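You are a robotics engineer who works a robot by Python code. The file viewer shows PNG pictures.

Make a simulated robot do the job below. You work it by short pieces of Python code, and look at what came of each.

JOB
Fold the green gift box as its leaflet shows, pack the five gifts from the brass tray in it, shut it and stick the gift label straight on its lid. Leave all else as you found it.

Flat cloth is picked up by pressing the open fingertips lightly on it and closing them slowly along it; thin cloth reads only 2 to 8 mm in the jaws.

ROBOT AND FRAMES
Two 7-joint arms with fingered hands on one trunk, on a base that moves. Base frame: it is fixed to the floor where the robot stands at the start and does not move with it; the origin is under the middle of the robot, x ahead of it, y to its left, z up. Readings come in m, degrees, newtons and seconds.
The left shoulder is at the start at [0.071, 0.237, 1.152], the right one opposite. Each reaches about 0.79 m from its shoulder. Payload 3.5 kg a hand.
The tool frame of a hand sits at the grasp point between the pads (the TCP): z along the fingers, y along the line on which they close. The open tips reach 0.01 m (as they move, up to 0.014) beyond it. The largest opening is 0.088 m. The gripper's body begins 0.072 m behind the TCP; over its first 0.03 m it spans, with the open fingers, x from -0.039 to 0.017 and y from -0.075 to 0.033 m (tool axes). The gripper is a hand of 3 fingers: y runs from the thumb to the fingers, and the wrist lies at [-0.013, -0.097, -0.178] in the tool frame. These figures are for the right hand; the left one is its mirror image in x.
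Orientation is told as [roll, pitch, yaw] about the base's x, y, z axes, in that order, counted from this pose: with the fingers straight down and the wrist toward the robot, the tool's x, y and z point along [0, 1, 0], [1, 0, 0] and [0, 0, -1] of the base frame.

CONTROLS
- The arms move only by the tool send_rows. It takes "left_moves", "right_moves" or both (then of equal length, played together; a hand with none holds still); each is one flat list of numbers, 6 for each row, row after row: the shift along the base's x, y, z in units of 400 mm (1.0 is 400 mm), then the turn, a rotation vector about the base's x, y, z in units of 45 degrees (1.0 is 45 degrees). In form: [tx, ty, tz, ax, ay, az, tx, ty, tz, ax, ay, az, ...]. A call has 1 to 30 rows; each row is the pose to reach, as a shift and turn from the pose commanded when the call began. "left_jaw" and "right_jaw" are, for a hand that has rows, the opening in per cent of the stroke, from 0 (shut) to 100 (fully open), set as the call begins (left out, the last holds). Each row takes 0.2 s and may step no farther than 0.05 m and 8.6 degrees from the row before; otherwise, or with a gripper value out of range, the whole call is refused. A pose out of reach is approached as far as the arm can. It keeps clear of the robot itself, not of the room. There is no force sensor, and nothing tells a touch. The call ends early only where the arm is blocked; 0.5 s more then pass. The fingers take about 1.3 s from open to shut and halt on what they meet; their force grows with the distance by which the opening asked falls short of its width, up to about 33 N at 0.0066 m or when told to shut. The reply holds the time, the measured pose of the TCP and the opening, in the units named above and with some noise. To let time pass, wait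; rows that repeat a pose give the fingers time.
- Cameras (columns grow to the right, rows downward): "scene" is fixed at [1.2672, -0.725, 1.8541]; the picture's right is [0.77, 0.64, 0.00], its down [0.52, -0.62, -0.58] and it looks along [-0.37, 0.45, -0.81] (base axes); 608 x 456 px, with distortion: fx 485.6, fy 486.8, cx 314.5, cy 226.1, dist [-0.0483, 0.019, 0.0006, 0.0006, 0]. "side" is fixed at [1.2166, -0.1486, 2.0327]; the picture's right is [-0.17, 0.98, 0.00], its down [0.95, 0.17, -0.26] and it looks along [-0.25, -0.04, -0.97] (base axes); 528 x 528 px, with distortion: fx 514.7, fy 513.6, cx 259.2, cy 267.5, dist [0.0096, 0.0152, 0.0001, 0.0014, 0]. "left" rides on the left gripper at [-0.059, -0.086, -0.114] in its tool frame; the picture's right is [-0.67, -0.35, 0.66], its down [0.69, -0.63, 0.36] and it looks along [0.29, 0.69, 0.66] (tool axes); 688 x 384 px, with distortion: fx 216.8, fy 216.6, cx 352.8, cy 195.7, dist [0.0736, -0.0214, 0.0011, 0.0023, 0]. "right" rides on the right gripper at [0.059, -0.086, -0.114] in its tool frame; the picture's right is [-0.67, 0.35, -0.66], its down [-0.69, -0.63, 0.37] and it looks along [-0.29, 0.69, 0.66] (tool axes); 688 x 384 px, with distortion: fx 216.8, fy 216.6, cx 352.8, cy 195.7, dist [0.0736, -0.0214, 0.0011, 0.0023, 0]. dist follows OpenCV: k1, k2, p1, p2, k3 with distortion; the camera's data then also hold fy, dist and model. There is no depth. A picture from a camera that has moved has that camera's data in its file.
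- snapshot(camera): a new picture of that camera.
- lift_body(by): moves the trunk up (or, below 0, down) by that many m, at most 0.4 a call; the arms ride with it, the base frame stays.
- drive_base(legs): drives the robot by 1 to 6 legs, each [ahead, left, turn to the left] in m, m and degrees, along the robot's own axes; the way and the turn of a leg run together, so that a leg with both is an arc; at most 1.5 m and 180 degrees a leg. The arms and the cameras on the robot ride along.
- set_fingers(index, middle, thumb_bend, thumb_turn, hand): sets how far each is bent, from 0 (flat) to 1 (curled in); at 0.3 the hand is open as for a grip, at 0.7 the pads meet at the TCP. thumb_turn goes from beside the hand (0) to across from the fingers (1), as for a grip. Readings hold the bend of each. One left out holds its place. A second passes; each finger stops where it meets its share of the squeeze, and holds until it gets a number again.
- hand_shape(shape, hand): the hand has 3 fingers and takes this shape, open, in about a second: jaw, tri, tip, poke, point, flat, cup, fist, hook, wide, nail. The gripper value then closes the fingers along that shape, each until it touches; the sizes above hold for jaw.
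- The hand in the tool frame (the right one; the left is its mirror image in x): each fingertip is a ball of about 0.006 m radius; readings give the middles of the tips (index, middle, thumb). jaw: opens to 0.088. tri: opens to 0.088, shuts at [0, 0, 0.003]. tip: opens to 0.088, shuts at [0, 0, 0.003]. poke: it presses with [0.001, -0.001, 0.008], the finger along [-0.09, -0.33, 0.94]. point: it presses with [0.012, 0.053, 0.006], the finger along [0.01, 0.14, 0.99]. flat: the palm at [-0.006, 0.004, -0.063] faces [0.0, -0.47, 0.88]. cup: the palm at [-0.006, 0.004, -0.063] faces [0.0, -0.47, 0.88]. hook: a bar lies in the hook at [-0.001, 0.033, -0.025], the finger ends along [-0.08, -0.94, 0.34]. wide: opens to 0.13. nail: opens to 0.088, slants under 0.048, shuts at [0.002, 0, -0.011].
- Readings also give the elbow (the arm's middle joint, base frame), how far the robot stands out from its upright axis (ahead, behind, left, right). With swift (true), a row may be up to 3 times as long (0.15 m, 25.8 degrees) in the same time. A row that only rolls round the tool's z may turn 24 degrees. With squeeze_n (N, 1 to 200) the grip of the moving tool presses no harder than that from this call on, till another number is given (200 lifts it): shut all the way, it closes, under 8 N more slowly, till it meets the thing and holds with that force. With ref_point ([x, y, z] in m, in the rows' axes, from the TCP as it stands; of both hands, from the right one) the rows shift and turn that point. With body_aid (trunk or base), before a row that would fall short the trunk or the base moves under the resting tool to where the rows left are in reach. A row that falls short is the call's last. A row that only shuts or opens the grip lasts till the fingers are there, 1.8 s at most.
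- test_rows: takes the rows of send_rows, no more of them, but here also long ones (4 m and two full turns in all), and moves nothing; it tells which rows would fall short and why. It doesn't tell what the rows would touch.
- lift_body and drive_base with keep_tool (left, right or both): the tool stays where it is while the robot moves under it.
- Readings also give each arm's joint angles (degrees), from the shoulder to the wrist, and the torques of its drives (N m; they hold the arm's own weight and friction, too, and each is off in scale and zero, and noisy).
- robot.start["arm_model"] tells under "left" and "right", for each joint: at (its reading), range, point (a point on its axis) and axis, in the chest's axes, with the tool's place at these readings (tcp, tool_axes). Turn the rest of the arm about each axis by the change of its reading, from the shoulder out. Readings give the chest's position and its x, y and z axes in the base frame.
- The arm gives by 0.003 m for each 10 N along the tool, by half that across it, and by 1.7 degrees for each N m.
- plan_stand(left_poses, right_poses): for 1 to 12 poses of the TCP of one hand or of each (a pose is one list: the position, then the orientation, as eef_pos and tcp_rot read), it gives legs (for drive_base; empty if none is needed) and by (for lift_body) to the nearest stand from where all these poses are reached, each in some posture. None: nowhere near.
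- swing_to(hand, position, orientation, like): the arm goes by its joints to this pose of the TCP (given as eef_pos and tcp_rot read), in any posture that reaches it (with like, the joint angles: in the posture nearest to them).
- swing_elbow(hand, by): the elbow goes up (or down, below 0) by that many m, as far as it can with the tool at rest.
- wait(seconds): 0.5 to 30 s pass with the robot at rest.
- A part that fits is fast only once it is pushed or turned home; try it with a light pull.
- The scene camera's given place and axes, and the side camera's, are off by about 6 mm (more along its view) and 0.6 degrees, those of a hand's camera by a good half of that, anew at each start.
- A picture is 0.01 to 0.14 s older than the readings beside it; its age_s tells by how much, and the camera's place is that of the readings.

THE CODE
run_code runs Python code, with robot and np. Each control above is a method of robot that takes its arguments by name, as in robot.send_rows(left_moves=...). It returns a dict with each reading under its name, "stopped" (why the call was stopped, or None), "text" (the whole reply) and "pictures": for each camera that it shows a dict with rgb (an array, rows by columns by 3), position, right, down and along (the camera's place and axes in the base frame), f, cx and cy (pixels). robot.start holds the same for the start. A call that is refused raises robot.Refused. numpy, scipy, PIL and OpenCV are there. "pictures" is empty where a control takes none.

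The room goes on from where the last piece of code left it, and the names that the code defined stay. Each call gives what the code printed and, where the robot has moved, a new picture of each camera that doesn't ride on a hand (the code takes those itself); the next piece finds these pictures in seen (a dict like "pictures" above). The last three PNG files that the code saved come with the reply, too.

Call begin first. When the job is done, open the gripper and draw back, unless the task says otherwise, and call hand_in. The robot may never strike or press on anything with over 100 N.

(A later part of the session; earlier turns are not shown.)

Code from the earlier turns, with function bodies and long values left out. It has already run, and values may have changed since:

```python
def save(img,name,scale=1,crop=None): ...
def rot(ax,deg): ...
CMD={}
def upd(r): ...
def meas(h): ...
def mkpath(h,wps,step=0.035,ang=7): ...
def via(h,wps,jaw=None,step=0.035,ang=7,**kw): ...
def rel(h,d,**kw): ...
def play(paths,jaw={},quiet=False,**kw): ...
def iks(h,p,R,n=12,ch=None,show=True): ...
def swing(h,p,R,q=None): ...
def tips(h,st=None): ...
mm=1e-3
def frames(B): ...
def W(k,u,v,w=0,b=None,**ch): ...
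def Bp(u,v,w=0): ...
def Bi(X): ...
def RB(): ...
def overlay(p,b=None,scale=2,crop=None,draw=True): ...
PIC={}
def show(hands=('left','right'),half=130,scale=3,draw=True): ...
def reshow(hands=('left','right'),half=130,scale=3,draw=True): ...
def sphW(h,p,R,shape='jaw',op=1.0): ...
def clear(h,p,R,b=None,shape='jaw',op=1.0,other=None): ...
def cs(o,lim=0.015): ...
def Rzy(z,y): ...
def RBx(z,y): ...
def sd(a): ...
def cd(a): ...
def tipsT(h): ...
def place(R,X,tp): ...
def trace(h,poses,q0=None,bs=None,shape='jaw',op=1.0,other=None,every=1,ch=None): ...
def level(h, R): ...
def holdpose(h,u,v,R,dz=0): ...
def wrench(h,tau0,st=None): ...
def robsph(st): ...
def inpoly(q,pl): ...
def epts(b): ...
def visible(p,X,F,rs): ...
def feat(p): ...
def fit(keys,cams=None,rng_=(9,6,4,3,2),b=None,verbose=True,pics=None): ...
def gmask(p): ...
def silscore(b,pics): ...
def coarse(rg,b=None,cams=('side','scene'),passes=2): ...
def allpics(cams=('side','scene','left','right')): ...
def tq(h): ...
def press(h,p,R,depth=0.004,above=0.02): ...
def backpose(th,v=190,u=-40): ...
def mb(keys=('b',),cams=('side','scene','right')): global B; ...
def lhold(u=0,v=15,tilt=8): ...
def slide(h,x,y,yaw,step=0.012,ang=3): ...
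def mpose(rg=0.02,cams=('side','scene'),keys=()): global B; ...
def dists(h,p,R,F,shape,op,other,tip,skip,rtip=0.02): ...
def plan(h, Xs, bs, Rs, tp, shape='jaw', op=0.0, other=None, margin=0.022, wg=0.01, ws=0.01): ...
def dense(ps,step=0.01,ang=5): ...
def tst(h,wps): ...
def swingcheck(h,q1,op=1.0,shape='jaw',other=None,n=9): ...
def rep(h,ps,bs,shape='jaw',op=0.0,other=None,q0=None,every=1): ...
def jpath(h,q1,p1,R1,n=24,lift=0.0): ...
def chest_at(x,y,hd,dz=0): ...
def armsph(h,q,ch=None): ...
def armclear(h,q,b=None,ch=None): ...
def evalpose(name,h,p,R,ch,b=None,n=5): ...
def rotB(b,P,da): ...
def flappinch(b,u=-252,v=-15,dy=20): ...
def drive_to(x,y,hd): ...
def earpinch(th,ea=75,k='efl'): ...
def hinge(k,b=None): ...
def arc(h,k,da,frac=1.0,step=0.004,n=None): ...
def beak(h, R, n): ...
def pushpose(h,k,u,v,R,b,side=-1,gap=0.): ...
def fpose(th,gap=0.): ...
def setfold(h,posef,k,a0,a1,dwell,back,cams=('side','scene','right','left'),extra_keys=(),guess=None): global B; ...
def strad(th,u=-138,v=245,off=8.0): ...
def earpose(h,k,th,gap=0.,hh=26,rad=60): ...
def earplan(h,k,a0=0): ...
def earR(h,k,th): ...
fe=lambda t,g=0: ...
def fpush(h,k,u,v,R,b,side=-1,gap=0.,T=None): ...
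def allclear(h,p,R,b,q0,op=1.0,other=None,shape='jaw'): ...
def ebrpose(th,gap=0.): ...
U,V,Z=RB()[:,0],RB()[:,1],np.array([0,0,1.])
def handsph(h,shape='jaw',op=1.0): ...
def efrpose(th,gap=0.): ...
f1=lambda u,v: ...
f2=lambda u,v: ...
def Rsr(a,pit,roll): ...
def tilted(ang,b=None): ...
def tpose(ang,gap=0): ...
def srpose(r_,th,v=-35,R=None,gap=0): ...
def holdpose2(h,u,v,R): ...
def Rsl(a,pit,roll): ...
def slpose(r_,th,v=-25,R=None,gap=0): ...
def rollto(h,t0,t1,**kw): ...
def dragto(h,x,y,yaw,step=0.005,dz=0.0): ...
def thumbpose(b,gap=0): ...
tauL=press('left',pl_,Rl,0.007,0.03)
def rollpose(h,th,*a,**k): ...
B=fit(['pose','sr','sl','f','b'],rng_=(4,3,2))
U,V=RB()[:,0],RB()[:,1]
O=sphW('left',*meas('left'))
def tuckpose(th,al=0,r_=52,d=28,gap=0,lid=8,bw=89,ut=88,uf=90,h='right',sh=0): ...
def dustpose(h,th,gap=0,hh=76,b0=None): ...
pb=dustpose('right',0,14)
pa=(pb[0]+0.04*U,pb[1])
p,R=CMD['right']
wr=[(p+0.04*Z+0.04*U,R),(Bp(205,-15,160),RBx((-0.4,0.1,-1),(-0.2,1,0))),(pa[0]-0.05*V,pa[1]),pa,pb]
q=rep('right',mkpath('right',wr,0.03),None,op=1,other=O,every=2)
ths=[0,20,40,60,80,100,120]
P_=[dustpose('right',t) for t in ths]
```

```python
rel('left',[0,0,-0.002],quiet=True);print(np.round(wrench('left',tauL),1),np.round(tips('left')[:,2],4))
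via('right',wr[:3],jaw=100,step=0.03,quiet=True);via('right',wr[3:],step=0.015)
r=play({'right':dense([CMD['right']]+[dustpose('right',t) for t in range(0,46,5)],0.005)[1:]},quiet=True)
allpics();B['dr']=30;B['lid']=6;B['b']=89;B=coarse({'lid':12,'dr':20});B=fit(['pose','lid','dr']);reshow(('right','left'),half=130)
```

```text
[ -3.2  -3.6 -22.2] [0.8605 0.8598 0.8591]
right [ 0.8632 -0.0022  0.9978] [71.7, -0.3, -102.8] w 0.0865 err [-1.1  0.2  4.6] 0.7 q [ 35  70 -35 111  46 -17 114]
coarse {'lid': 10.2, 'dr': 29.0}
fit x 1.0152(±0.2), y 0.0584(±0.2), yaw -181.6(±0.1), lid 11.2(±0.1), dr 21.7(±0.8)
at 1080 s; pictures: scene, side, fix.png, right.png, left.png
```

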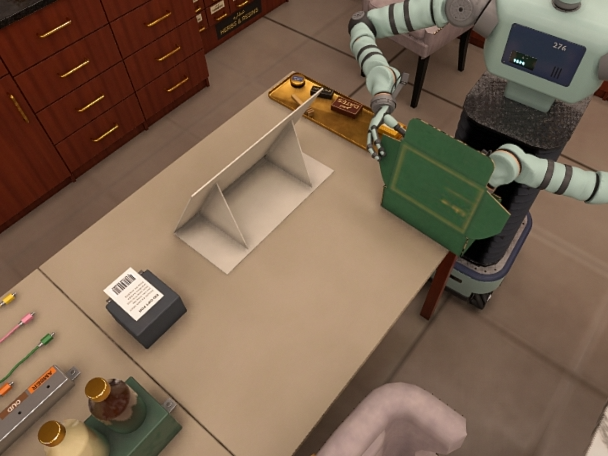

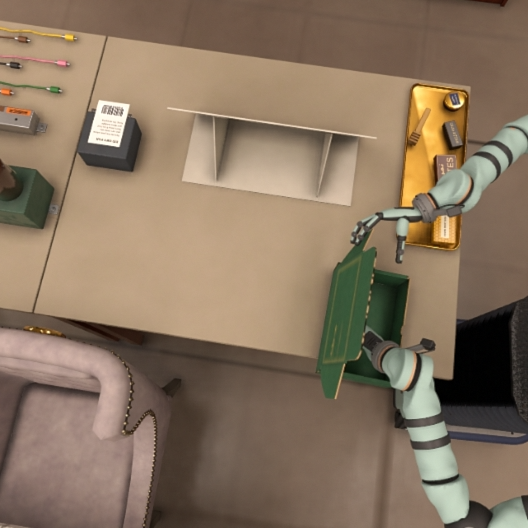

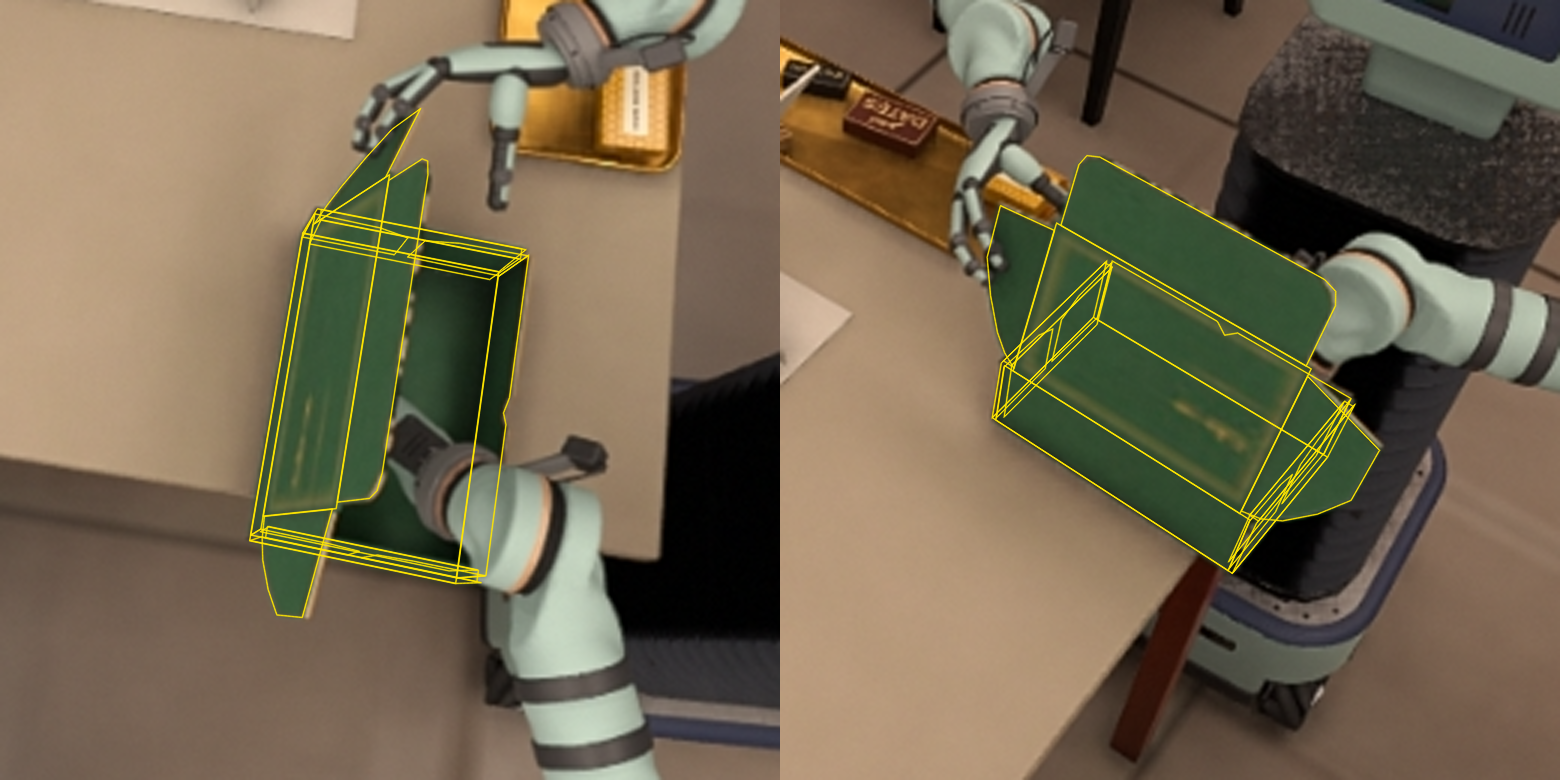

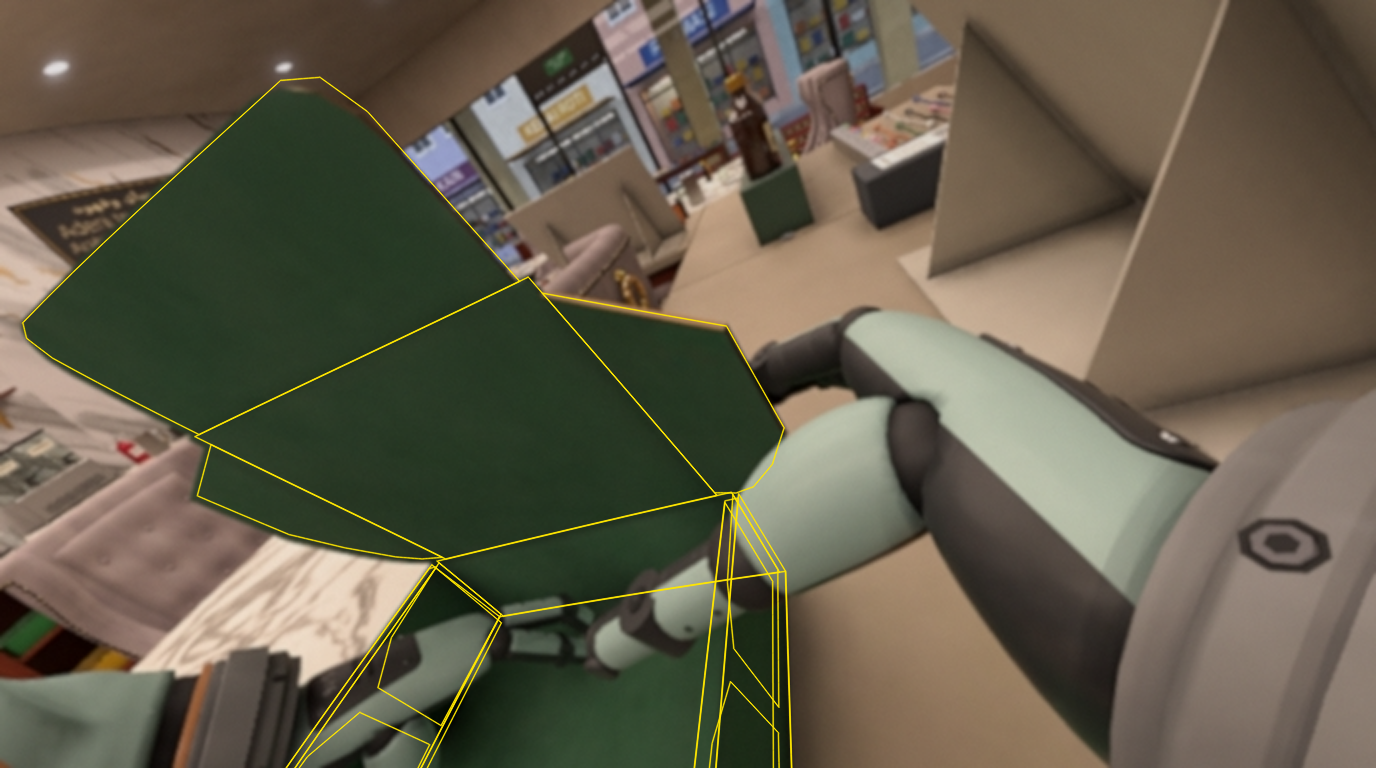

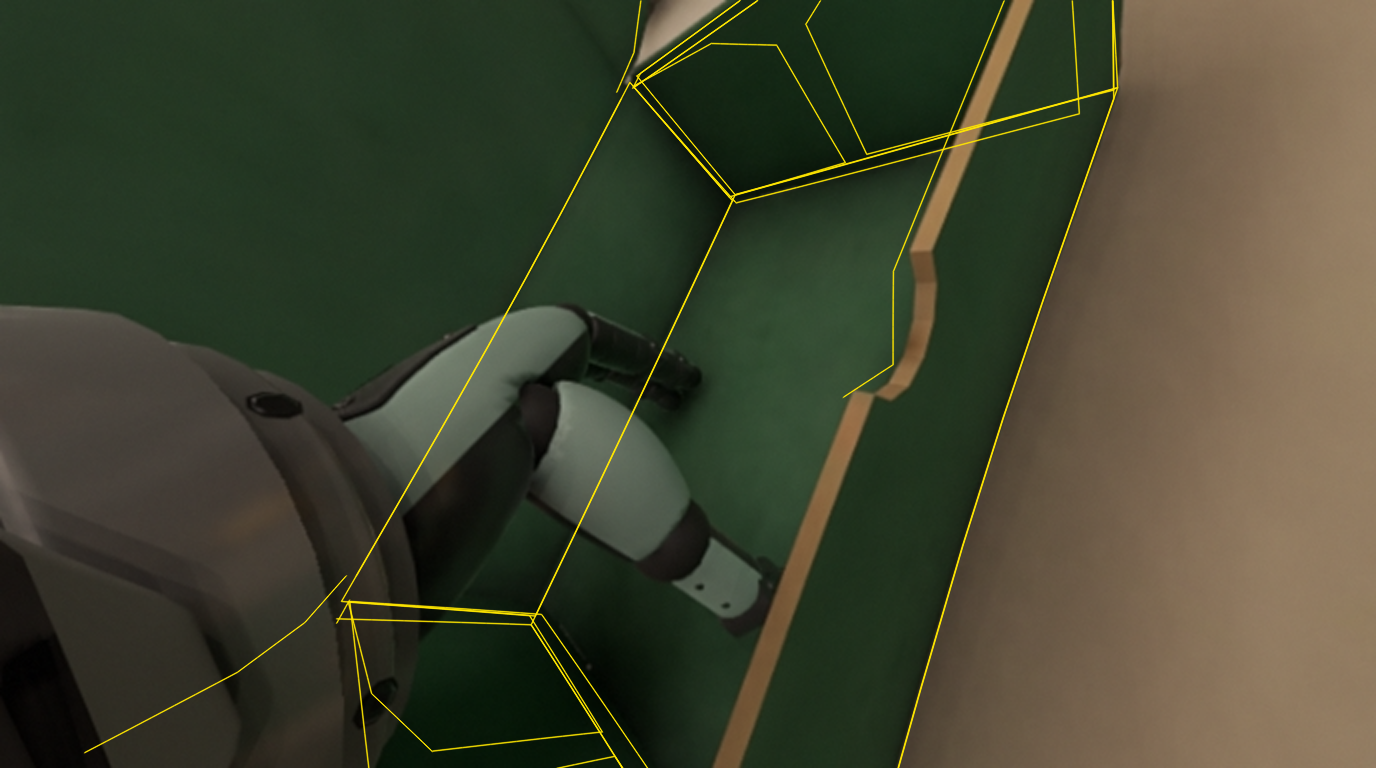

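```python
b0=dict(b=87,lid=2)
r=play({'right':dense([CMD['right']]+[dustpose('right',t,b0=b0) for t in range(50,91,5)],0.005)[1:]},quiet=True)
allpics();B['dr']=85;B['lid']=3;B['b']=88;B=coarse({'lid':12,'dr':20});B=fit(['pose','lid','dr']);reshow(('right',),half=130)
print(np.round([ (t-frames(B)['dr'][1])@frames(B)['dr'][0]/mm for t in tips('right')]))
```

```text
coarse {'lid': 10.2, 'dr': 101.0}
fit x 1.0150(±0.2), y 0.0583(±0.2), yaw -181.9(±0.1), lid 10.6(±0.1), dr 93.6(±1.0)
[[152. 238.  -8.]
 [144. 224. -15.]
 [239. 247.   6.]]
at 1085 s; pictures: scene, side, fix.png, right.png
```

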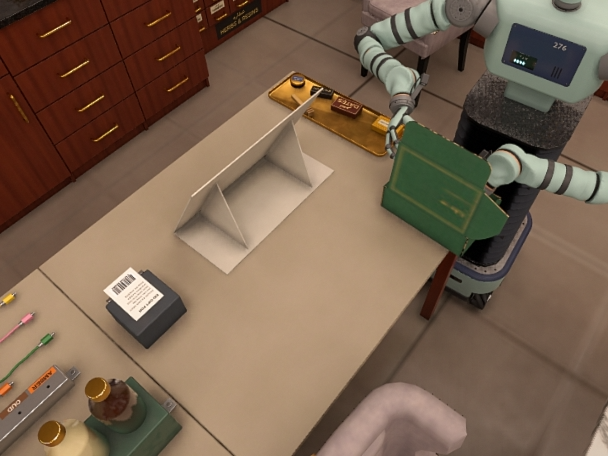

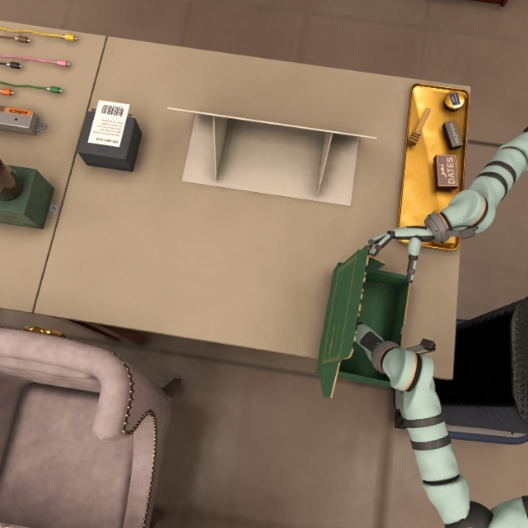

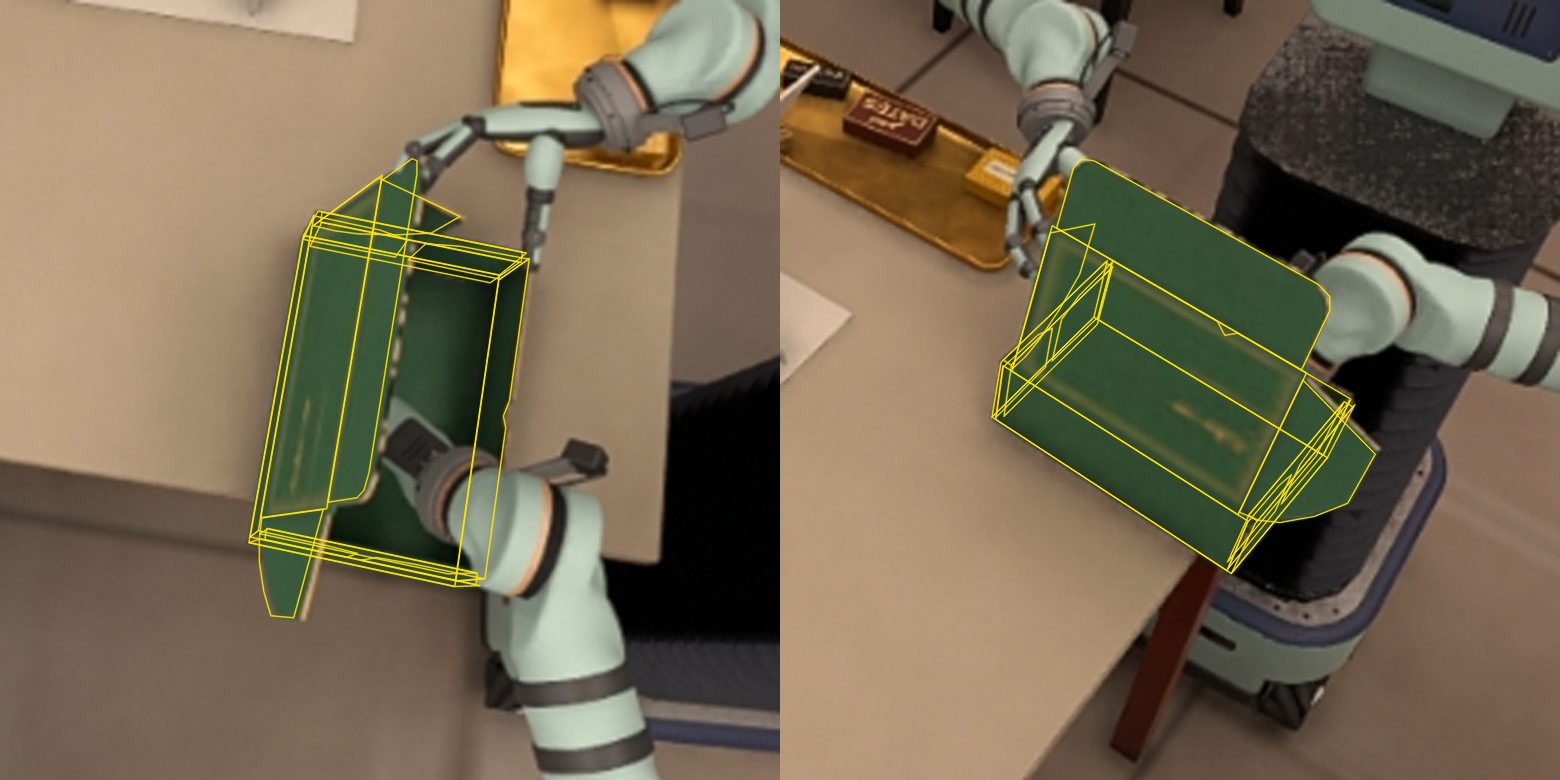

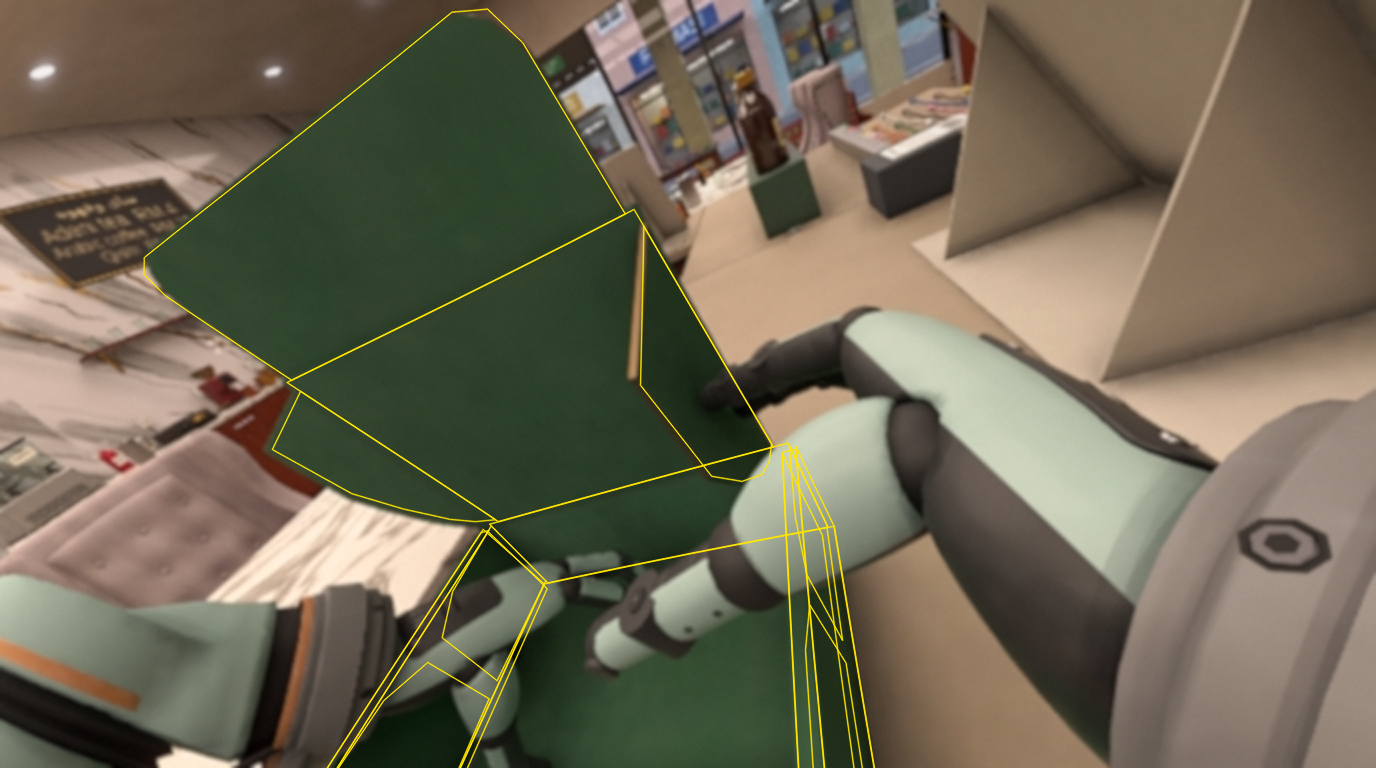

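```python
r=play({'right':dense([CMD['right']]+[dustpose('right',t,b0=b0) for t in (95,100,105,110,114)],0.005)[1:]},quiet=True)
allpics();B['dr']=117;B['lid']=6;B=coarse({'lid':10});B=fit(['pose','lid','dr']);reshow(('right',),half=130)
upd(robot.wait(seconds=8));save(overlay(PIC['right'],None,2),'a.png')
r=play({'right':dense([CMD['right']]+[dustpose('right',t,b0=b0,gap=g) for t,g in ((105,0),(95,2),(85,6),(80,14))],0.006)[1:]},quiet=True)
allpics();B['dr']=92;B['lid']=3;B['b']=87;B=coarse({'lid':8});B=fit(['pose','lid','dr']);reshow(('right',),half=130)
```

```text
coarse {'lid': 4.0}
fit x 1.0148(±0.2), y 0.0589(±0.2), yaw -181.9(±0.1), lid 4.7(±0.1), dr 116.5(±1.4)
coarse {'lid': 1.8}
fit x 1.0155(±0.2), y 0.0584(±0.2), yaw -181.9(±0.1), lid 3.9(±0.1), dr 91.6(±0.9)
at 1104 s; pictures: scene, side, a.png, fix.png, right.png
```

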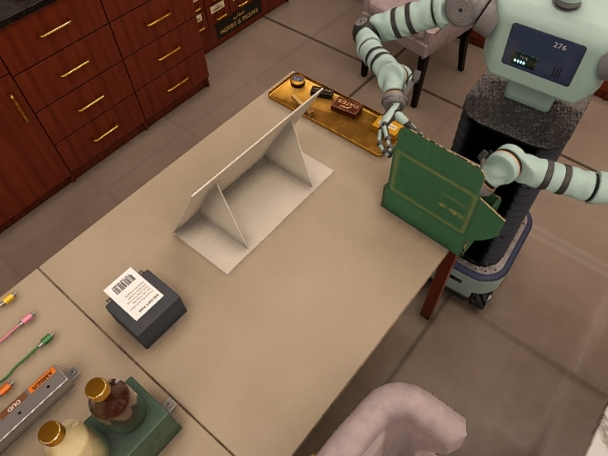

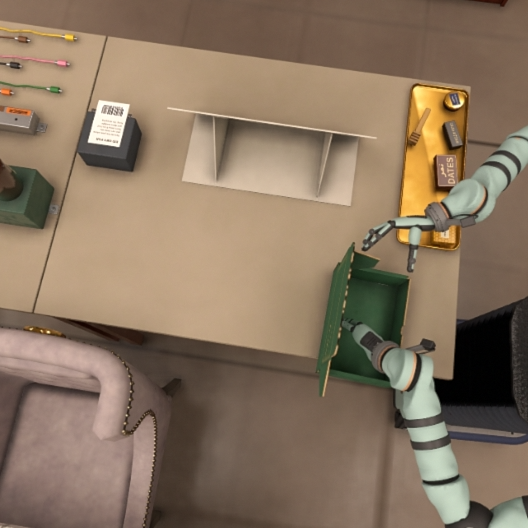

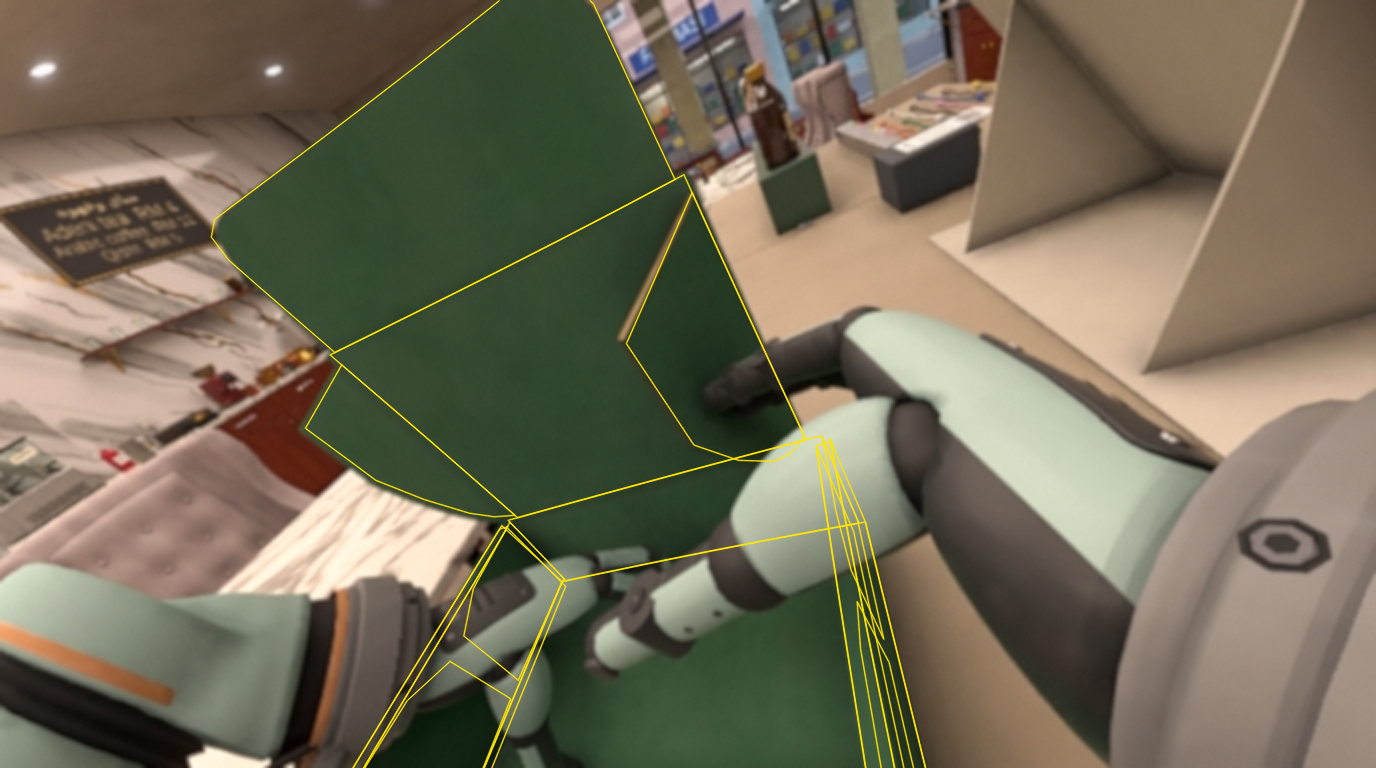

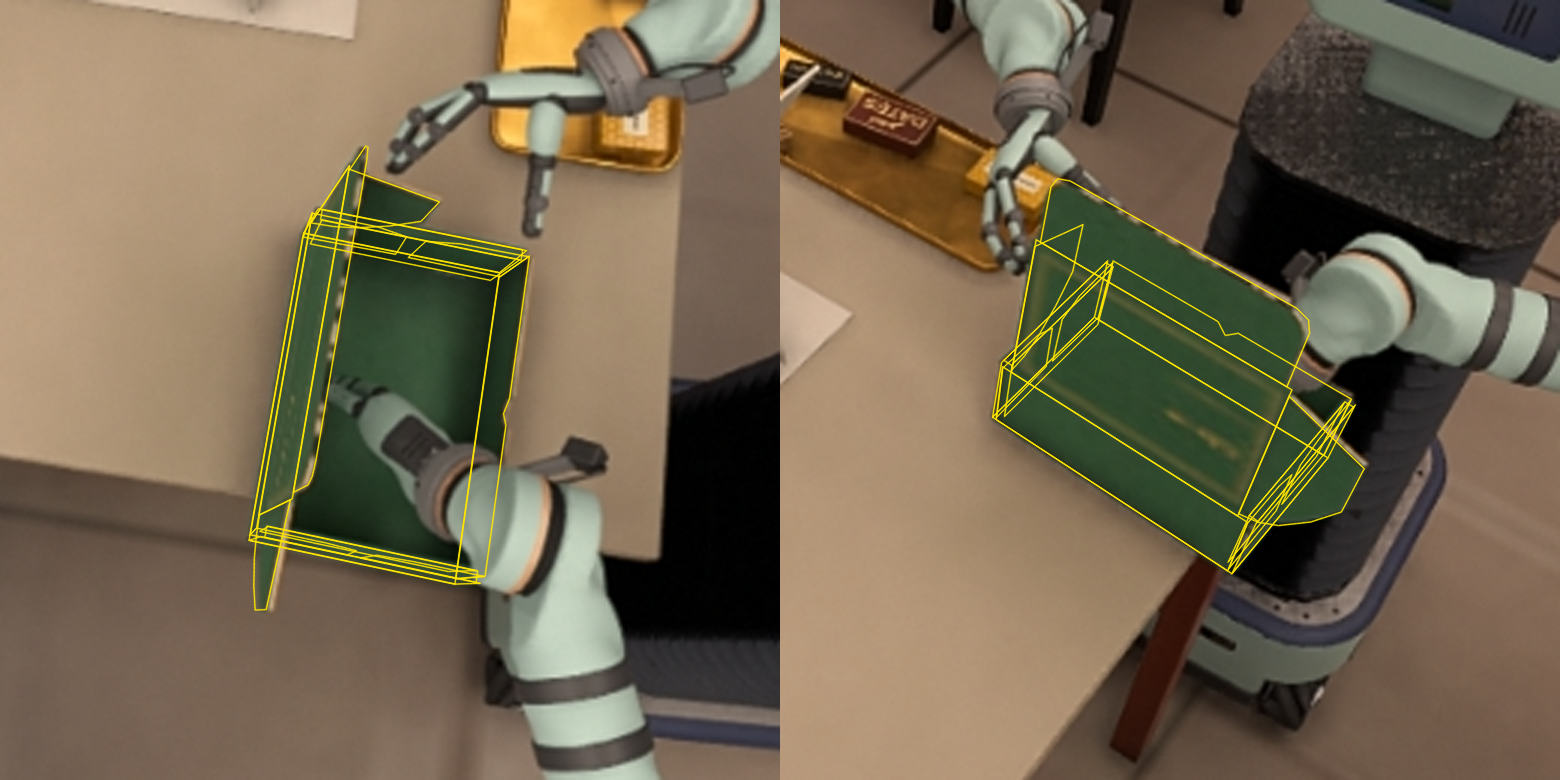

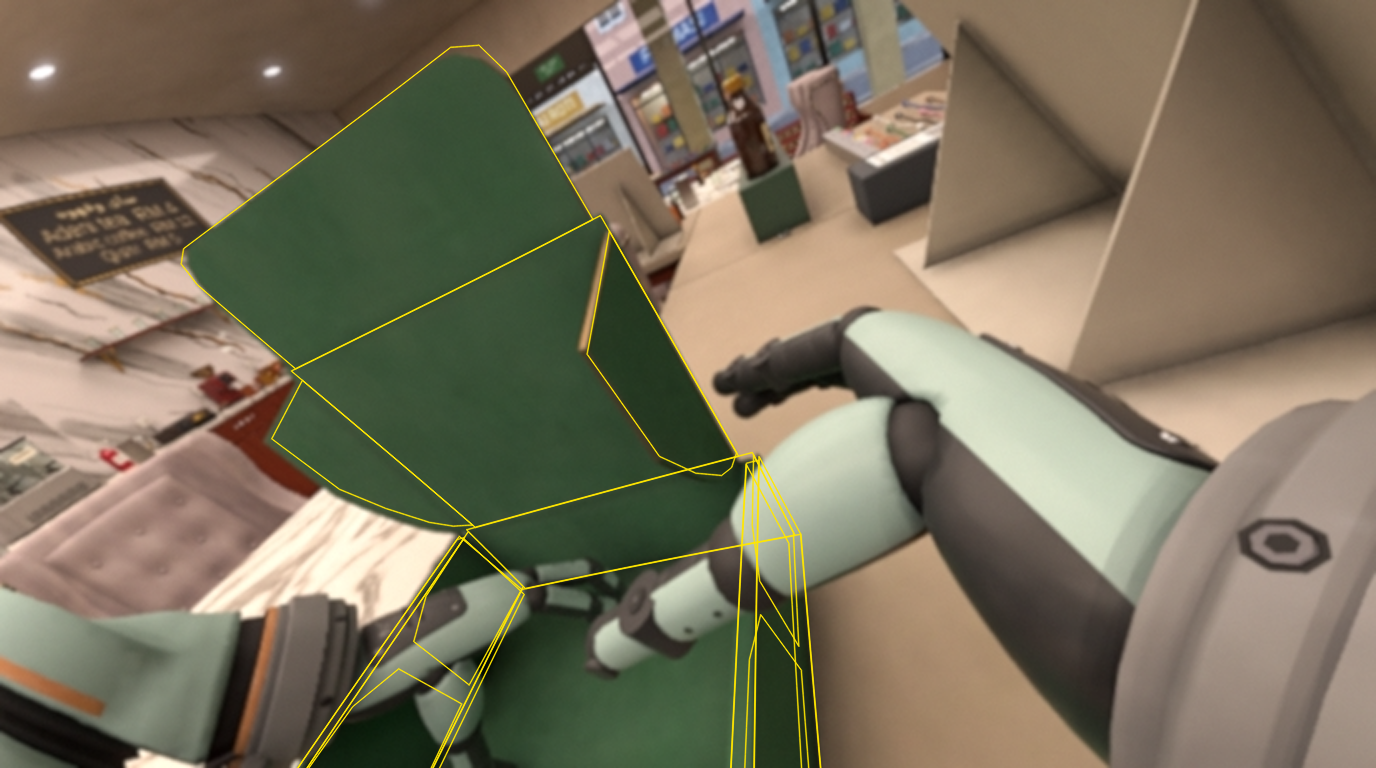

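```python
U,V=RB()[:,0],RB()[:,1]
def tk(th,**k):
    return tuckpose(th,al=10,ut=np.interp(th,[0,95],[84,66]),uf=np.interp(th,[0,95],[92,95]),h='left',**k)
pb=tk(0,gap=7,lid=B['lid'],bw=B['b']);pa=(pb[0]-0.095*pb[1][:,2],pb[1])
p,R=CMD['left']
wl=[(p+0.04*Z,R),(p+0.135*Z-0.01*V,R),(Bp(-170,-30,190),RBx((0.45,0.1,-1),(0.1,1,0))),(Bp(-215,10,235),RBx((1,0.2,-0.35),(0,1,-0.5))),pa,pb[:2]]
q=rep('left',mkpath('left',wl,0.03),None,op=0.85,every=2)
ths=[0,20,40,60,80,98];P_=[tk(t) for t in ths];rep('left',[a[:2] for a in P_],[a[3] for a in P_],op=0.7,q0=q)
tst('left',wl+[a[:2] for a in P_]);print([round(a[2]) for a in [pb]+P_])
pr_,Rrh=holdpose2('right',28,-12,RBx((-0.0,0.0,-1),(-0.55,0.83,0)))
p,R=CMD['right'];wr=[(p+0.035*U-0.03*V,R),(Bp(150,-35,165),RBx((-0.3,0.05,-1),(-0.4,0.9,0))),(pr_+0.135*Z,Rrh),(pr_+0.03*Z,Rrh)]
q=rep('right',mkpath('right',wr,0.03),None,op=1,every=3);tst('right',wr)
print(cs(clear('right',pr_,Rrh,P_[-1][3]),0.05),cs(clear('right',pr_,Rrh,dict(P_[-1][3],lid=18)),0.05))
```

```text
0 z [ 0.05 -0.   -1.  ] y [0.54 0.84 0.02] [ 66  33 -59  98  67 -74  57]  elb [1.36 0.27 1.03] {'base': 10} {}
2 z [ 0.05 -0.   -1.  ] y [0.54 0.84 0.02] [ 69  34 -57 101  73 -80  60]  elb [1.37 0.26 1.05] {} {}
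4 z [ 0.05 -0.   -1.  ] y [0.54 0.84 0.02] [ 74  36 -55 104  80 -85  63]  elb [1.37 0.26 1.08] {} {}
6 z [ 0.11  0.   -0.99] y [0.47 0.88 0.05] [ 75  43 -52 108  83 -85  69]  elb [1.4  0.26 1.1 ] {} {}
8 z [ 0.24  0.02 -0.97] y [0.31 0.95 0.1 ] [ 70  52 -47 115  83 -81  76]  elb [1.45 0.3  1.1 ] {} {}
10 z [ 0.36  0.06 -0.93] y [0.14 0.98 0.12] [ 65  62 -41 120  84 -77  83]  elb [1.49 0.33 1.11] {} {}
12 z [ 0.49  0.08 -0.87] y [-0.01  1.    0.08] [ 60  67 -37 120  86 -71  87]  elb [1.51 0.36 1.11] {} {}
14 z [ 0.64  0.07 -0.76] y [-0.12  0.99 -0.01] [ 57  69 -34 116  91 -65  91]  elb [1.51 0.37 1.11] {} {}
16 z [ 0.77  0.09 -0.64] y [-0.21  0.97 -0.12] [ 55  70 -32 114  94 -60  95]  elb [1.52 0.38 1.11] {} {}
18 z [ 0.86  0.13 -0.49] y [-0.27  0.93 -0.24] [ 52  70 -30 111  98 -56 100]  elb [1.52 0.39 1.1 ] {} {}
20 z [ 0.93  0.19 -0.32] y [-0.3   0.88 -0.36] [ 50  71 -28 109 100 -51 106]  elb [1.52 0.39 1.1 ] {} {}
22 z [ 0.94  0.16 -0.31] y [-0.32  0.76 -0.57] [ 58  70 -34 104 110 -61 117]  elb [1.52 0.37 1.12] {} {}
24 z [ 0.95  0.14 -0.28] y [-0.31  0.6  -0.74] [ 66  68 -39  98 120 -70 126]  elb [1.5  0.35 1.13] {} {}
26 z [ 0.96  0.12 -0.25] y [-0.28  0.4  -0.87] [ 73  66 -45  90 130 -79 135]  elb [1.49 0.33 1.15] {} {}
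28 z [ 0.97  0.12 -0.22] y [-0.24  0.18 -0.95] [ 79  62 -49  80 141 -89 143]  elb [1.47 0.31 1.16] {} {}
30 z [ 0.97  0.12 -0.19] y [-0.19 -0.05 -0.98] [  83   57  -53   69  152 -100  153]  elb [1.45 0.29 1.17] {} {}
32 z [ 0.98  0.13 -0.16] y [-0.12 -0.28 -0.95] [  86   50  -51   57  161 -114  166] e0.001 elb [1.42 0.27 1.16] {} {}
34 z [ 0.98  0.13 -0.14] y [-0.08 -0.38 -0.92] [  87   45  -51   50  161 -117  169] e0.029 elb [1.39 0.25 1.16] {} {}
36 z [ 0.98  0.13 -0.14] y [-0.08 -0.38 -0.92] [  90   41  -56   51  161 -109  169] e0.010 elb [1.37 0.24 1.16] {'t': 6, 'dl': 10} {}
37 z [ 0.98  0.13 -0.14] y [-0.08 -0.38 -0.92] [  91   39  -58   51  161 -106  169] e0.002 elb [1.36 0.24 1.17] {'lid': 6, 't': 1, 'dl': 6} {}
0 z [ 0.98  0.17 -0.11] y [-0.09 -0.13 -0.99] [ 84  49 -55  74 146 -86 160]  elb [1.41 0.26 1.15] {'lid': -2, 't': -5, 'dl': -1} {}
1 z [ 0.97  0.2  -0.12] y [-0.14  0.09 -0.99] [ 82  54 -56  86 132 -72 155]  elb [1.44 0.28 1.15] {'lid': -1, 't': -7, 'dl': 0} {}
2 z [ 0.96  0.24 -0.13] y [-0.2   0.31 -0.93] [ 80  59 -58  98 116 -59 154]  elb [1.46 0.3  1.15] {'lid': 0, 't': -6, 'dl': 1} {}
3 z [ 0.94  0.31 -0.13] y [-0.28  0.51 -0.82] [ 77  61 -58 108  92 -50 162]  elb [1.47 0.31 1.14] {'lid': -1, 't': -5, 'dl': 1} {}
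4 z [ 0.91  0.4  -0.1 ] y [-0.36  0.67 -0.65] [ 60  52 -42 115  65 -60 168]  elb [1.46 0.32 1.06] {'lid': -2, 't': -1, 'dl': 0} {}
5 z [ 0.87  0.49 -0.04] y [-0.45  0.77 -0.46] [ 45  37 -29 119  44 -66 159]  elb [1.41 0.34 0.97] {'lid': -4, 't': 3, 'dl': -1} {}
every row is in reach
[84, 80, 79, 75, 70, 64, 57]
0 z [-0.91  0.26 -0.31] y [ 0.28  0.96 -0.  ] [ 11  61 -14 132  36 -37 124]  elb [0.53 0.43 0.99] {} {}
3 z [-0.86  0.18 -0.48] y [0.17 0.98 0.08] [ 11  71 -11 134  48 -37 110]  elb [0.51 0.43 1.04] {} {}
6 z [-0.7   0.1  -0.71] y [-0.03  0.99  0.16] [ 25  80 -20 133  62 -42  96]  elb [0.5  0.39 1.1 ] {} {}
9 z [-0.47  0.05 -0.88] y [-0.23  0.96  0.18] [ 41  82 -29 132  76 -55  82]  elb [0.51 0.36 1.12] {} {}
12 z [-0.23  0.04 -0.97] y [-0.41  0.9   0.13] [ 57  73 -39 129  82 -75  77]  elb [0.55 0.3  1.12] {'dr': -5} {}
15 z [-0.07  0.02 -1.  ] y [-0.52  0.85  0.05] [ 72  56 -51 120  83 -89  80]  elb [0.62 0.23 1.11] {} {}
18 z [-0.01  0.02 -1.  ] y [-0.55  0.83  0.02] [ 69  49 -56 115  75 -88  78]  elb [0.65 0.22 1.08] {} {}
20 z [-0.01  0.02 -1.  ] y [-0.55  0.83  0.02] [ 62  46 -58 113  66 -84  75]  elb [0.65 0.24 1.04] {} {}
every row is in reach
{'base': -1, 'f': 15, 'b': 37, 'lid': 47, 't': 39, 'efr': 48, 'sr': 49, 'pr': 45, 'ir': 45, 'dr': 37, 'table': 3} {'base': -1, 'f': 15, 'b': 37, 'lid': 47, 't': 13, 'efr': 48, 'sr': 49, 'pr': 45, 'ir': 45, 'dr': 19, 'table': 3}
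at 1106 s; pictures: scene, side
```

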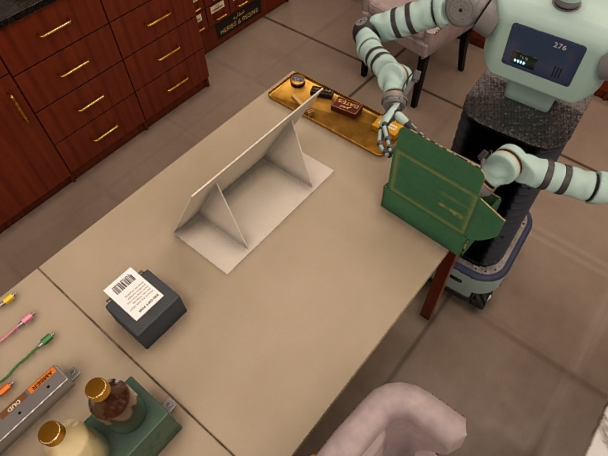

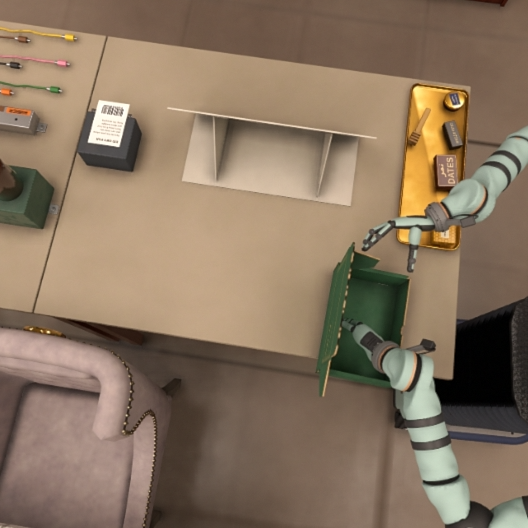

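```python
via('left',wl[:3]+[(Bp(-290,-20,260),RBx((0.8,0.2,-0.55),(0,1,-0.2)))],step=0.03)
p,R=CMD['right'];wr=[(p+0.035*U-0.03*V,R),(Bp(150,-52,150),RBx((-0.3,0.05,-1),(-0.55,0.83,0))),(Bp(70,-48,140),Rrh),(pr_+0.125*Z,Rrh),(pr_+0.03*Z,Rrh)]
q=rep('right',mkpath('right',wr,0.02),None,op=1,every=3);tst('right',wr)
pf=(pa[0]-0.11*U-0.08*V+0.02*Z,pa[1]);o=iks('left',*pf,10);qf=[x[0] for x in o if x[0][5]>0][0]
swingcheck('left',qf)
```

```text
left [1.3046 0.0698 1.1129] [-56.2, 1.6, -77.2] w 0.0822 err [-1.4  1.   0.4] 0.4 q [ 38  82 -13 111 110 -51  76]
0 z [-0.91  0.26 -0.31] y [ 0.28  0.96 -0.  ] [ 13  61 -15 132  36 -38 124]  elb [0.53 0.42 0.99] {} {}
3 z [-0.9   0.22 -0.39] y [0.22 0.98 0.05] [  6  65  -8 135  45 -35 111]  elb [0.51 0.45 1.01] {} {}
6 z [-0.79  0.11 -0.61] y [0.01 0.99 0.17] [ 14  77 -14 134  56 -34  96]  elb [0.5  0.42 1.07] {} {}
9 z [-0.6   0.05 -0.79] y [-0.21  0.95  0.22] [ 28  85 -24 133  68 -38  79]  elb [0.5  0.39 1.12] {} {}
12 z [-0.37  0.04 -0.93] y [-0.44  0.87  0.21] [ 41  84 -31 133  79 -51  65]  elb [0.51 0.36 1.13] {} {}
15 z [-0.18  0.04 -0.98] y [-0.53  0.84  0.13] [ 56  74 -40 133  82 -73  71]  elb [0.54 0.3  1.12] {'dr': 9} {}
18 z [-0.01  0.02 -1.  ] y [-0.55  0.83  0.02] [ 71  61 -52 128  85 -91  81]  elb [0.61 0.24 1.12] {} {}
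21 z [-0.01  0.02 -1.  ] y [-0.55  0.83  0.02] [ 75  51 -55 117  82 -91  80]  elb [0.65 0.21 1.11] {} {}
24 z [-0.01  0.02 -1.  ] y [-0.55  0.83  0.02] [ 68  48 -57 116  72 -87  78]  elb [0.65 0.22 1.07] {} {}
26 z [-0.01  0.02 -1.  ] y [-0.55  0.83  0.02] [ 62  46 -58 114  66 -84  75]  elb [0.65 0.23 1.04] {} {}
every row is in reach
   [ 88  73 -67  68 -76 119 -96] margin 45 elbow [1.49 0.34 1.2 ] 
0.0 [1.31 0.07 1.11] elb [1.55 0.45 1.12] wr [1.44 0.2  1.2 ] {}
0.12 [1.34 0.01 1.15] elb [1.55 0.43 1.13] wr [1.44 0.17 1.2 ] {}
0.25 [ 1.36 -0.03  1.2 ] elb [1.54 0.42 1.13] wr [1.45 0.15 1.2 ] {}
0.38 [ 1.35 -0.04  1.24] elb [1.53 0.4  1.14] wr [1.45 0.13 1.2 ] {}
0.5 [ 1.33 -0.03  1.26] elb [1.53 0.39 1.15] wr [1.46 0.11 1.21] {}
0.62 [ 1.29 -0.01  1.25] elb [1.52 0.37 1.16] wr [1.46 0.1  1.21] {}
0.75 [1.27 0.01 1.21] elb [1.51 0.36 1.17] wr [1.46 0.08 1.22] {}
0.88 [1.28 0.04 1.16] elb [1.5  0.35 1.19] wr [1.47 0.07 1.23] {}
1.0 [1.31 0.06 1.13] elb [1.49 0.34 1.2 ] wr [1.47 0.06 1.25] {}
at 1113 s; pictures: scene, side
```

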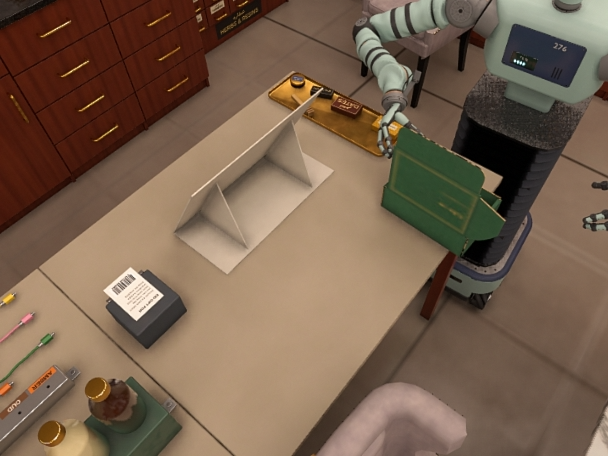

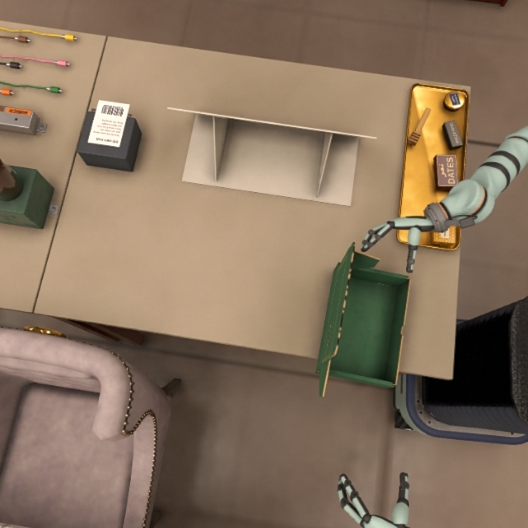

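```python
allpics(('side','scene'));B=fit(['pose','lid'],rng_=(4,3,2));U,V=RB()[:,0],RB()[:,1]
pr_,Rrh=holdpose2('right',28,-10,RBx((-0.0,0.0,-1),(-0.55,0.83,0)))
wr[-2:]=[(pr_+0.125*Z,Rrh),(pr_+0.03*Z,Rrh)]
via('right',wr,step=0.025)
dz=meas('right')[0][2]-CMD['right'][0][2]
tauR=press('right',pr_-dz*Z,Rrh,0.009,0.03)
swing('left',*pf,qf)
pb=tk(0,gap=7,lid=B['lid'],bw=B['b']);pa=(pb[0]-0.095*pb[1][:,2],pb[1])
via('left',[pa],jaw=pb[2],step=0.025)
show(('left',),half=130)
```

```text
fit x 1.0155(±0.2), y 0.0574(±0.2), yaw -182.0(±0.1), lid 4.1(±0.1)
right [0.9911 0.0697 0.8968] [-0.3, -0.8, -58.0] w 0.0879 err [-0.6 -1.1  5.8] 0.6 q [ 72  51 -68 114  67 -77  79]
press right [ -2.3   1.3 -16.5] [0.8587 0.8594 0.8578]
swing left [1.3096, 0.0638, 1.1264] [69.0, 67.0, 76.3] [ 88  73 -66  68 -76 119 -96] None 
left [ 1.1975 -0.0127  1.1062] [67.4, 66.7, 75.0] w 0.075 err [-0.2  0.7 -0.3] 0.6 q [ 94  51 -67  52 -79 113 -89]
at 1128 s; pictures: scene, side, fix.png, left.png
```

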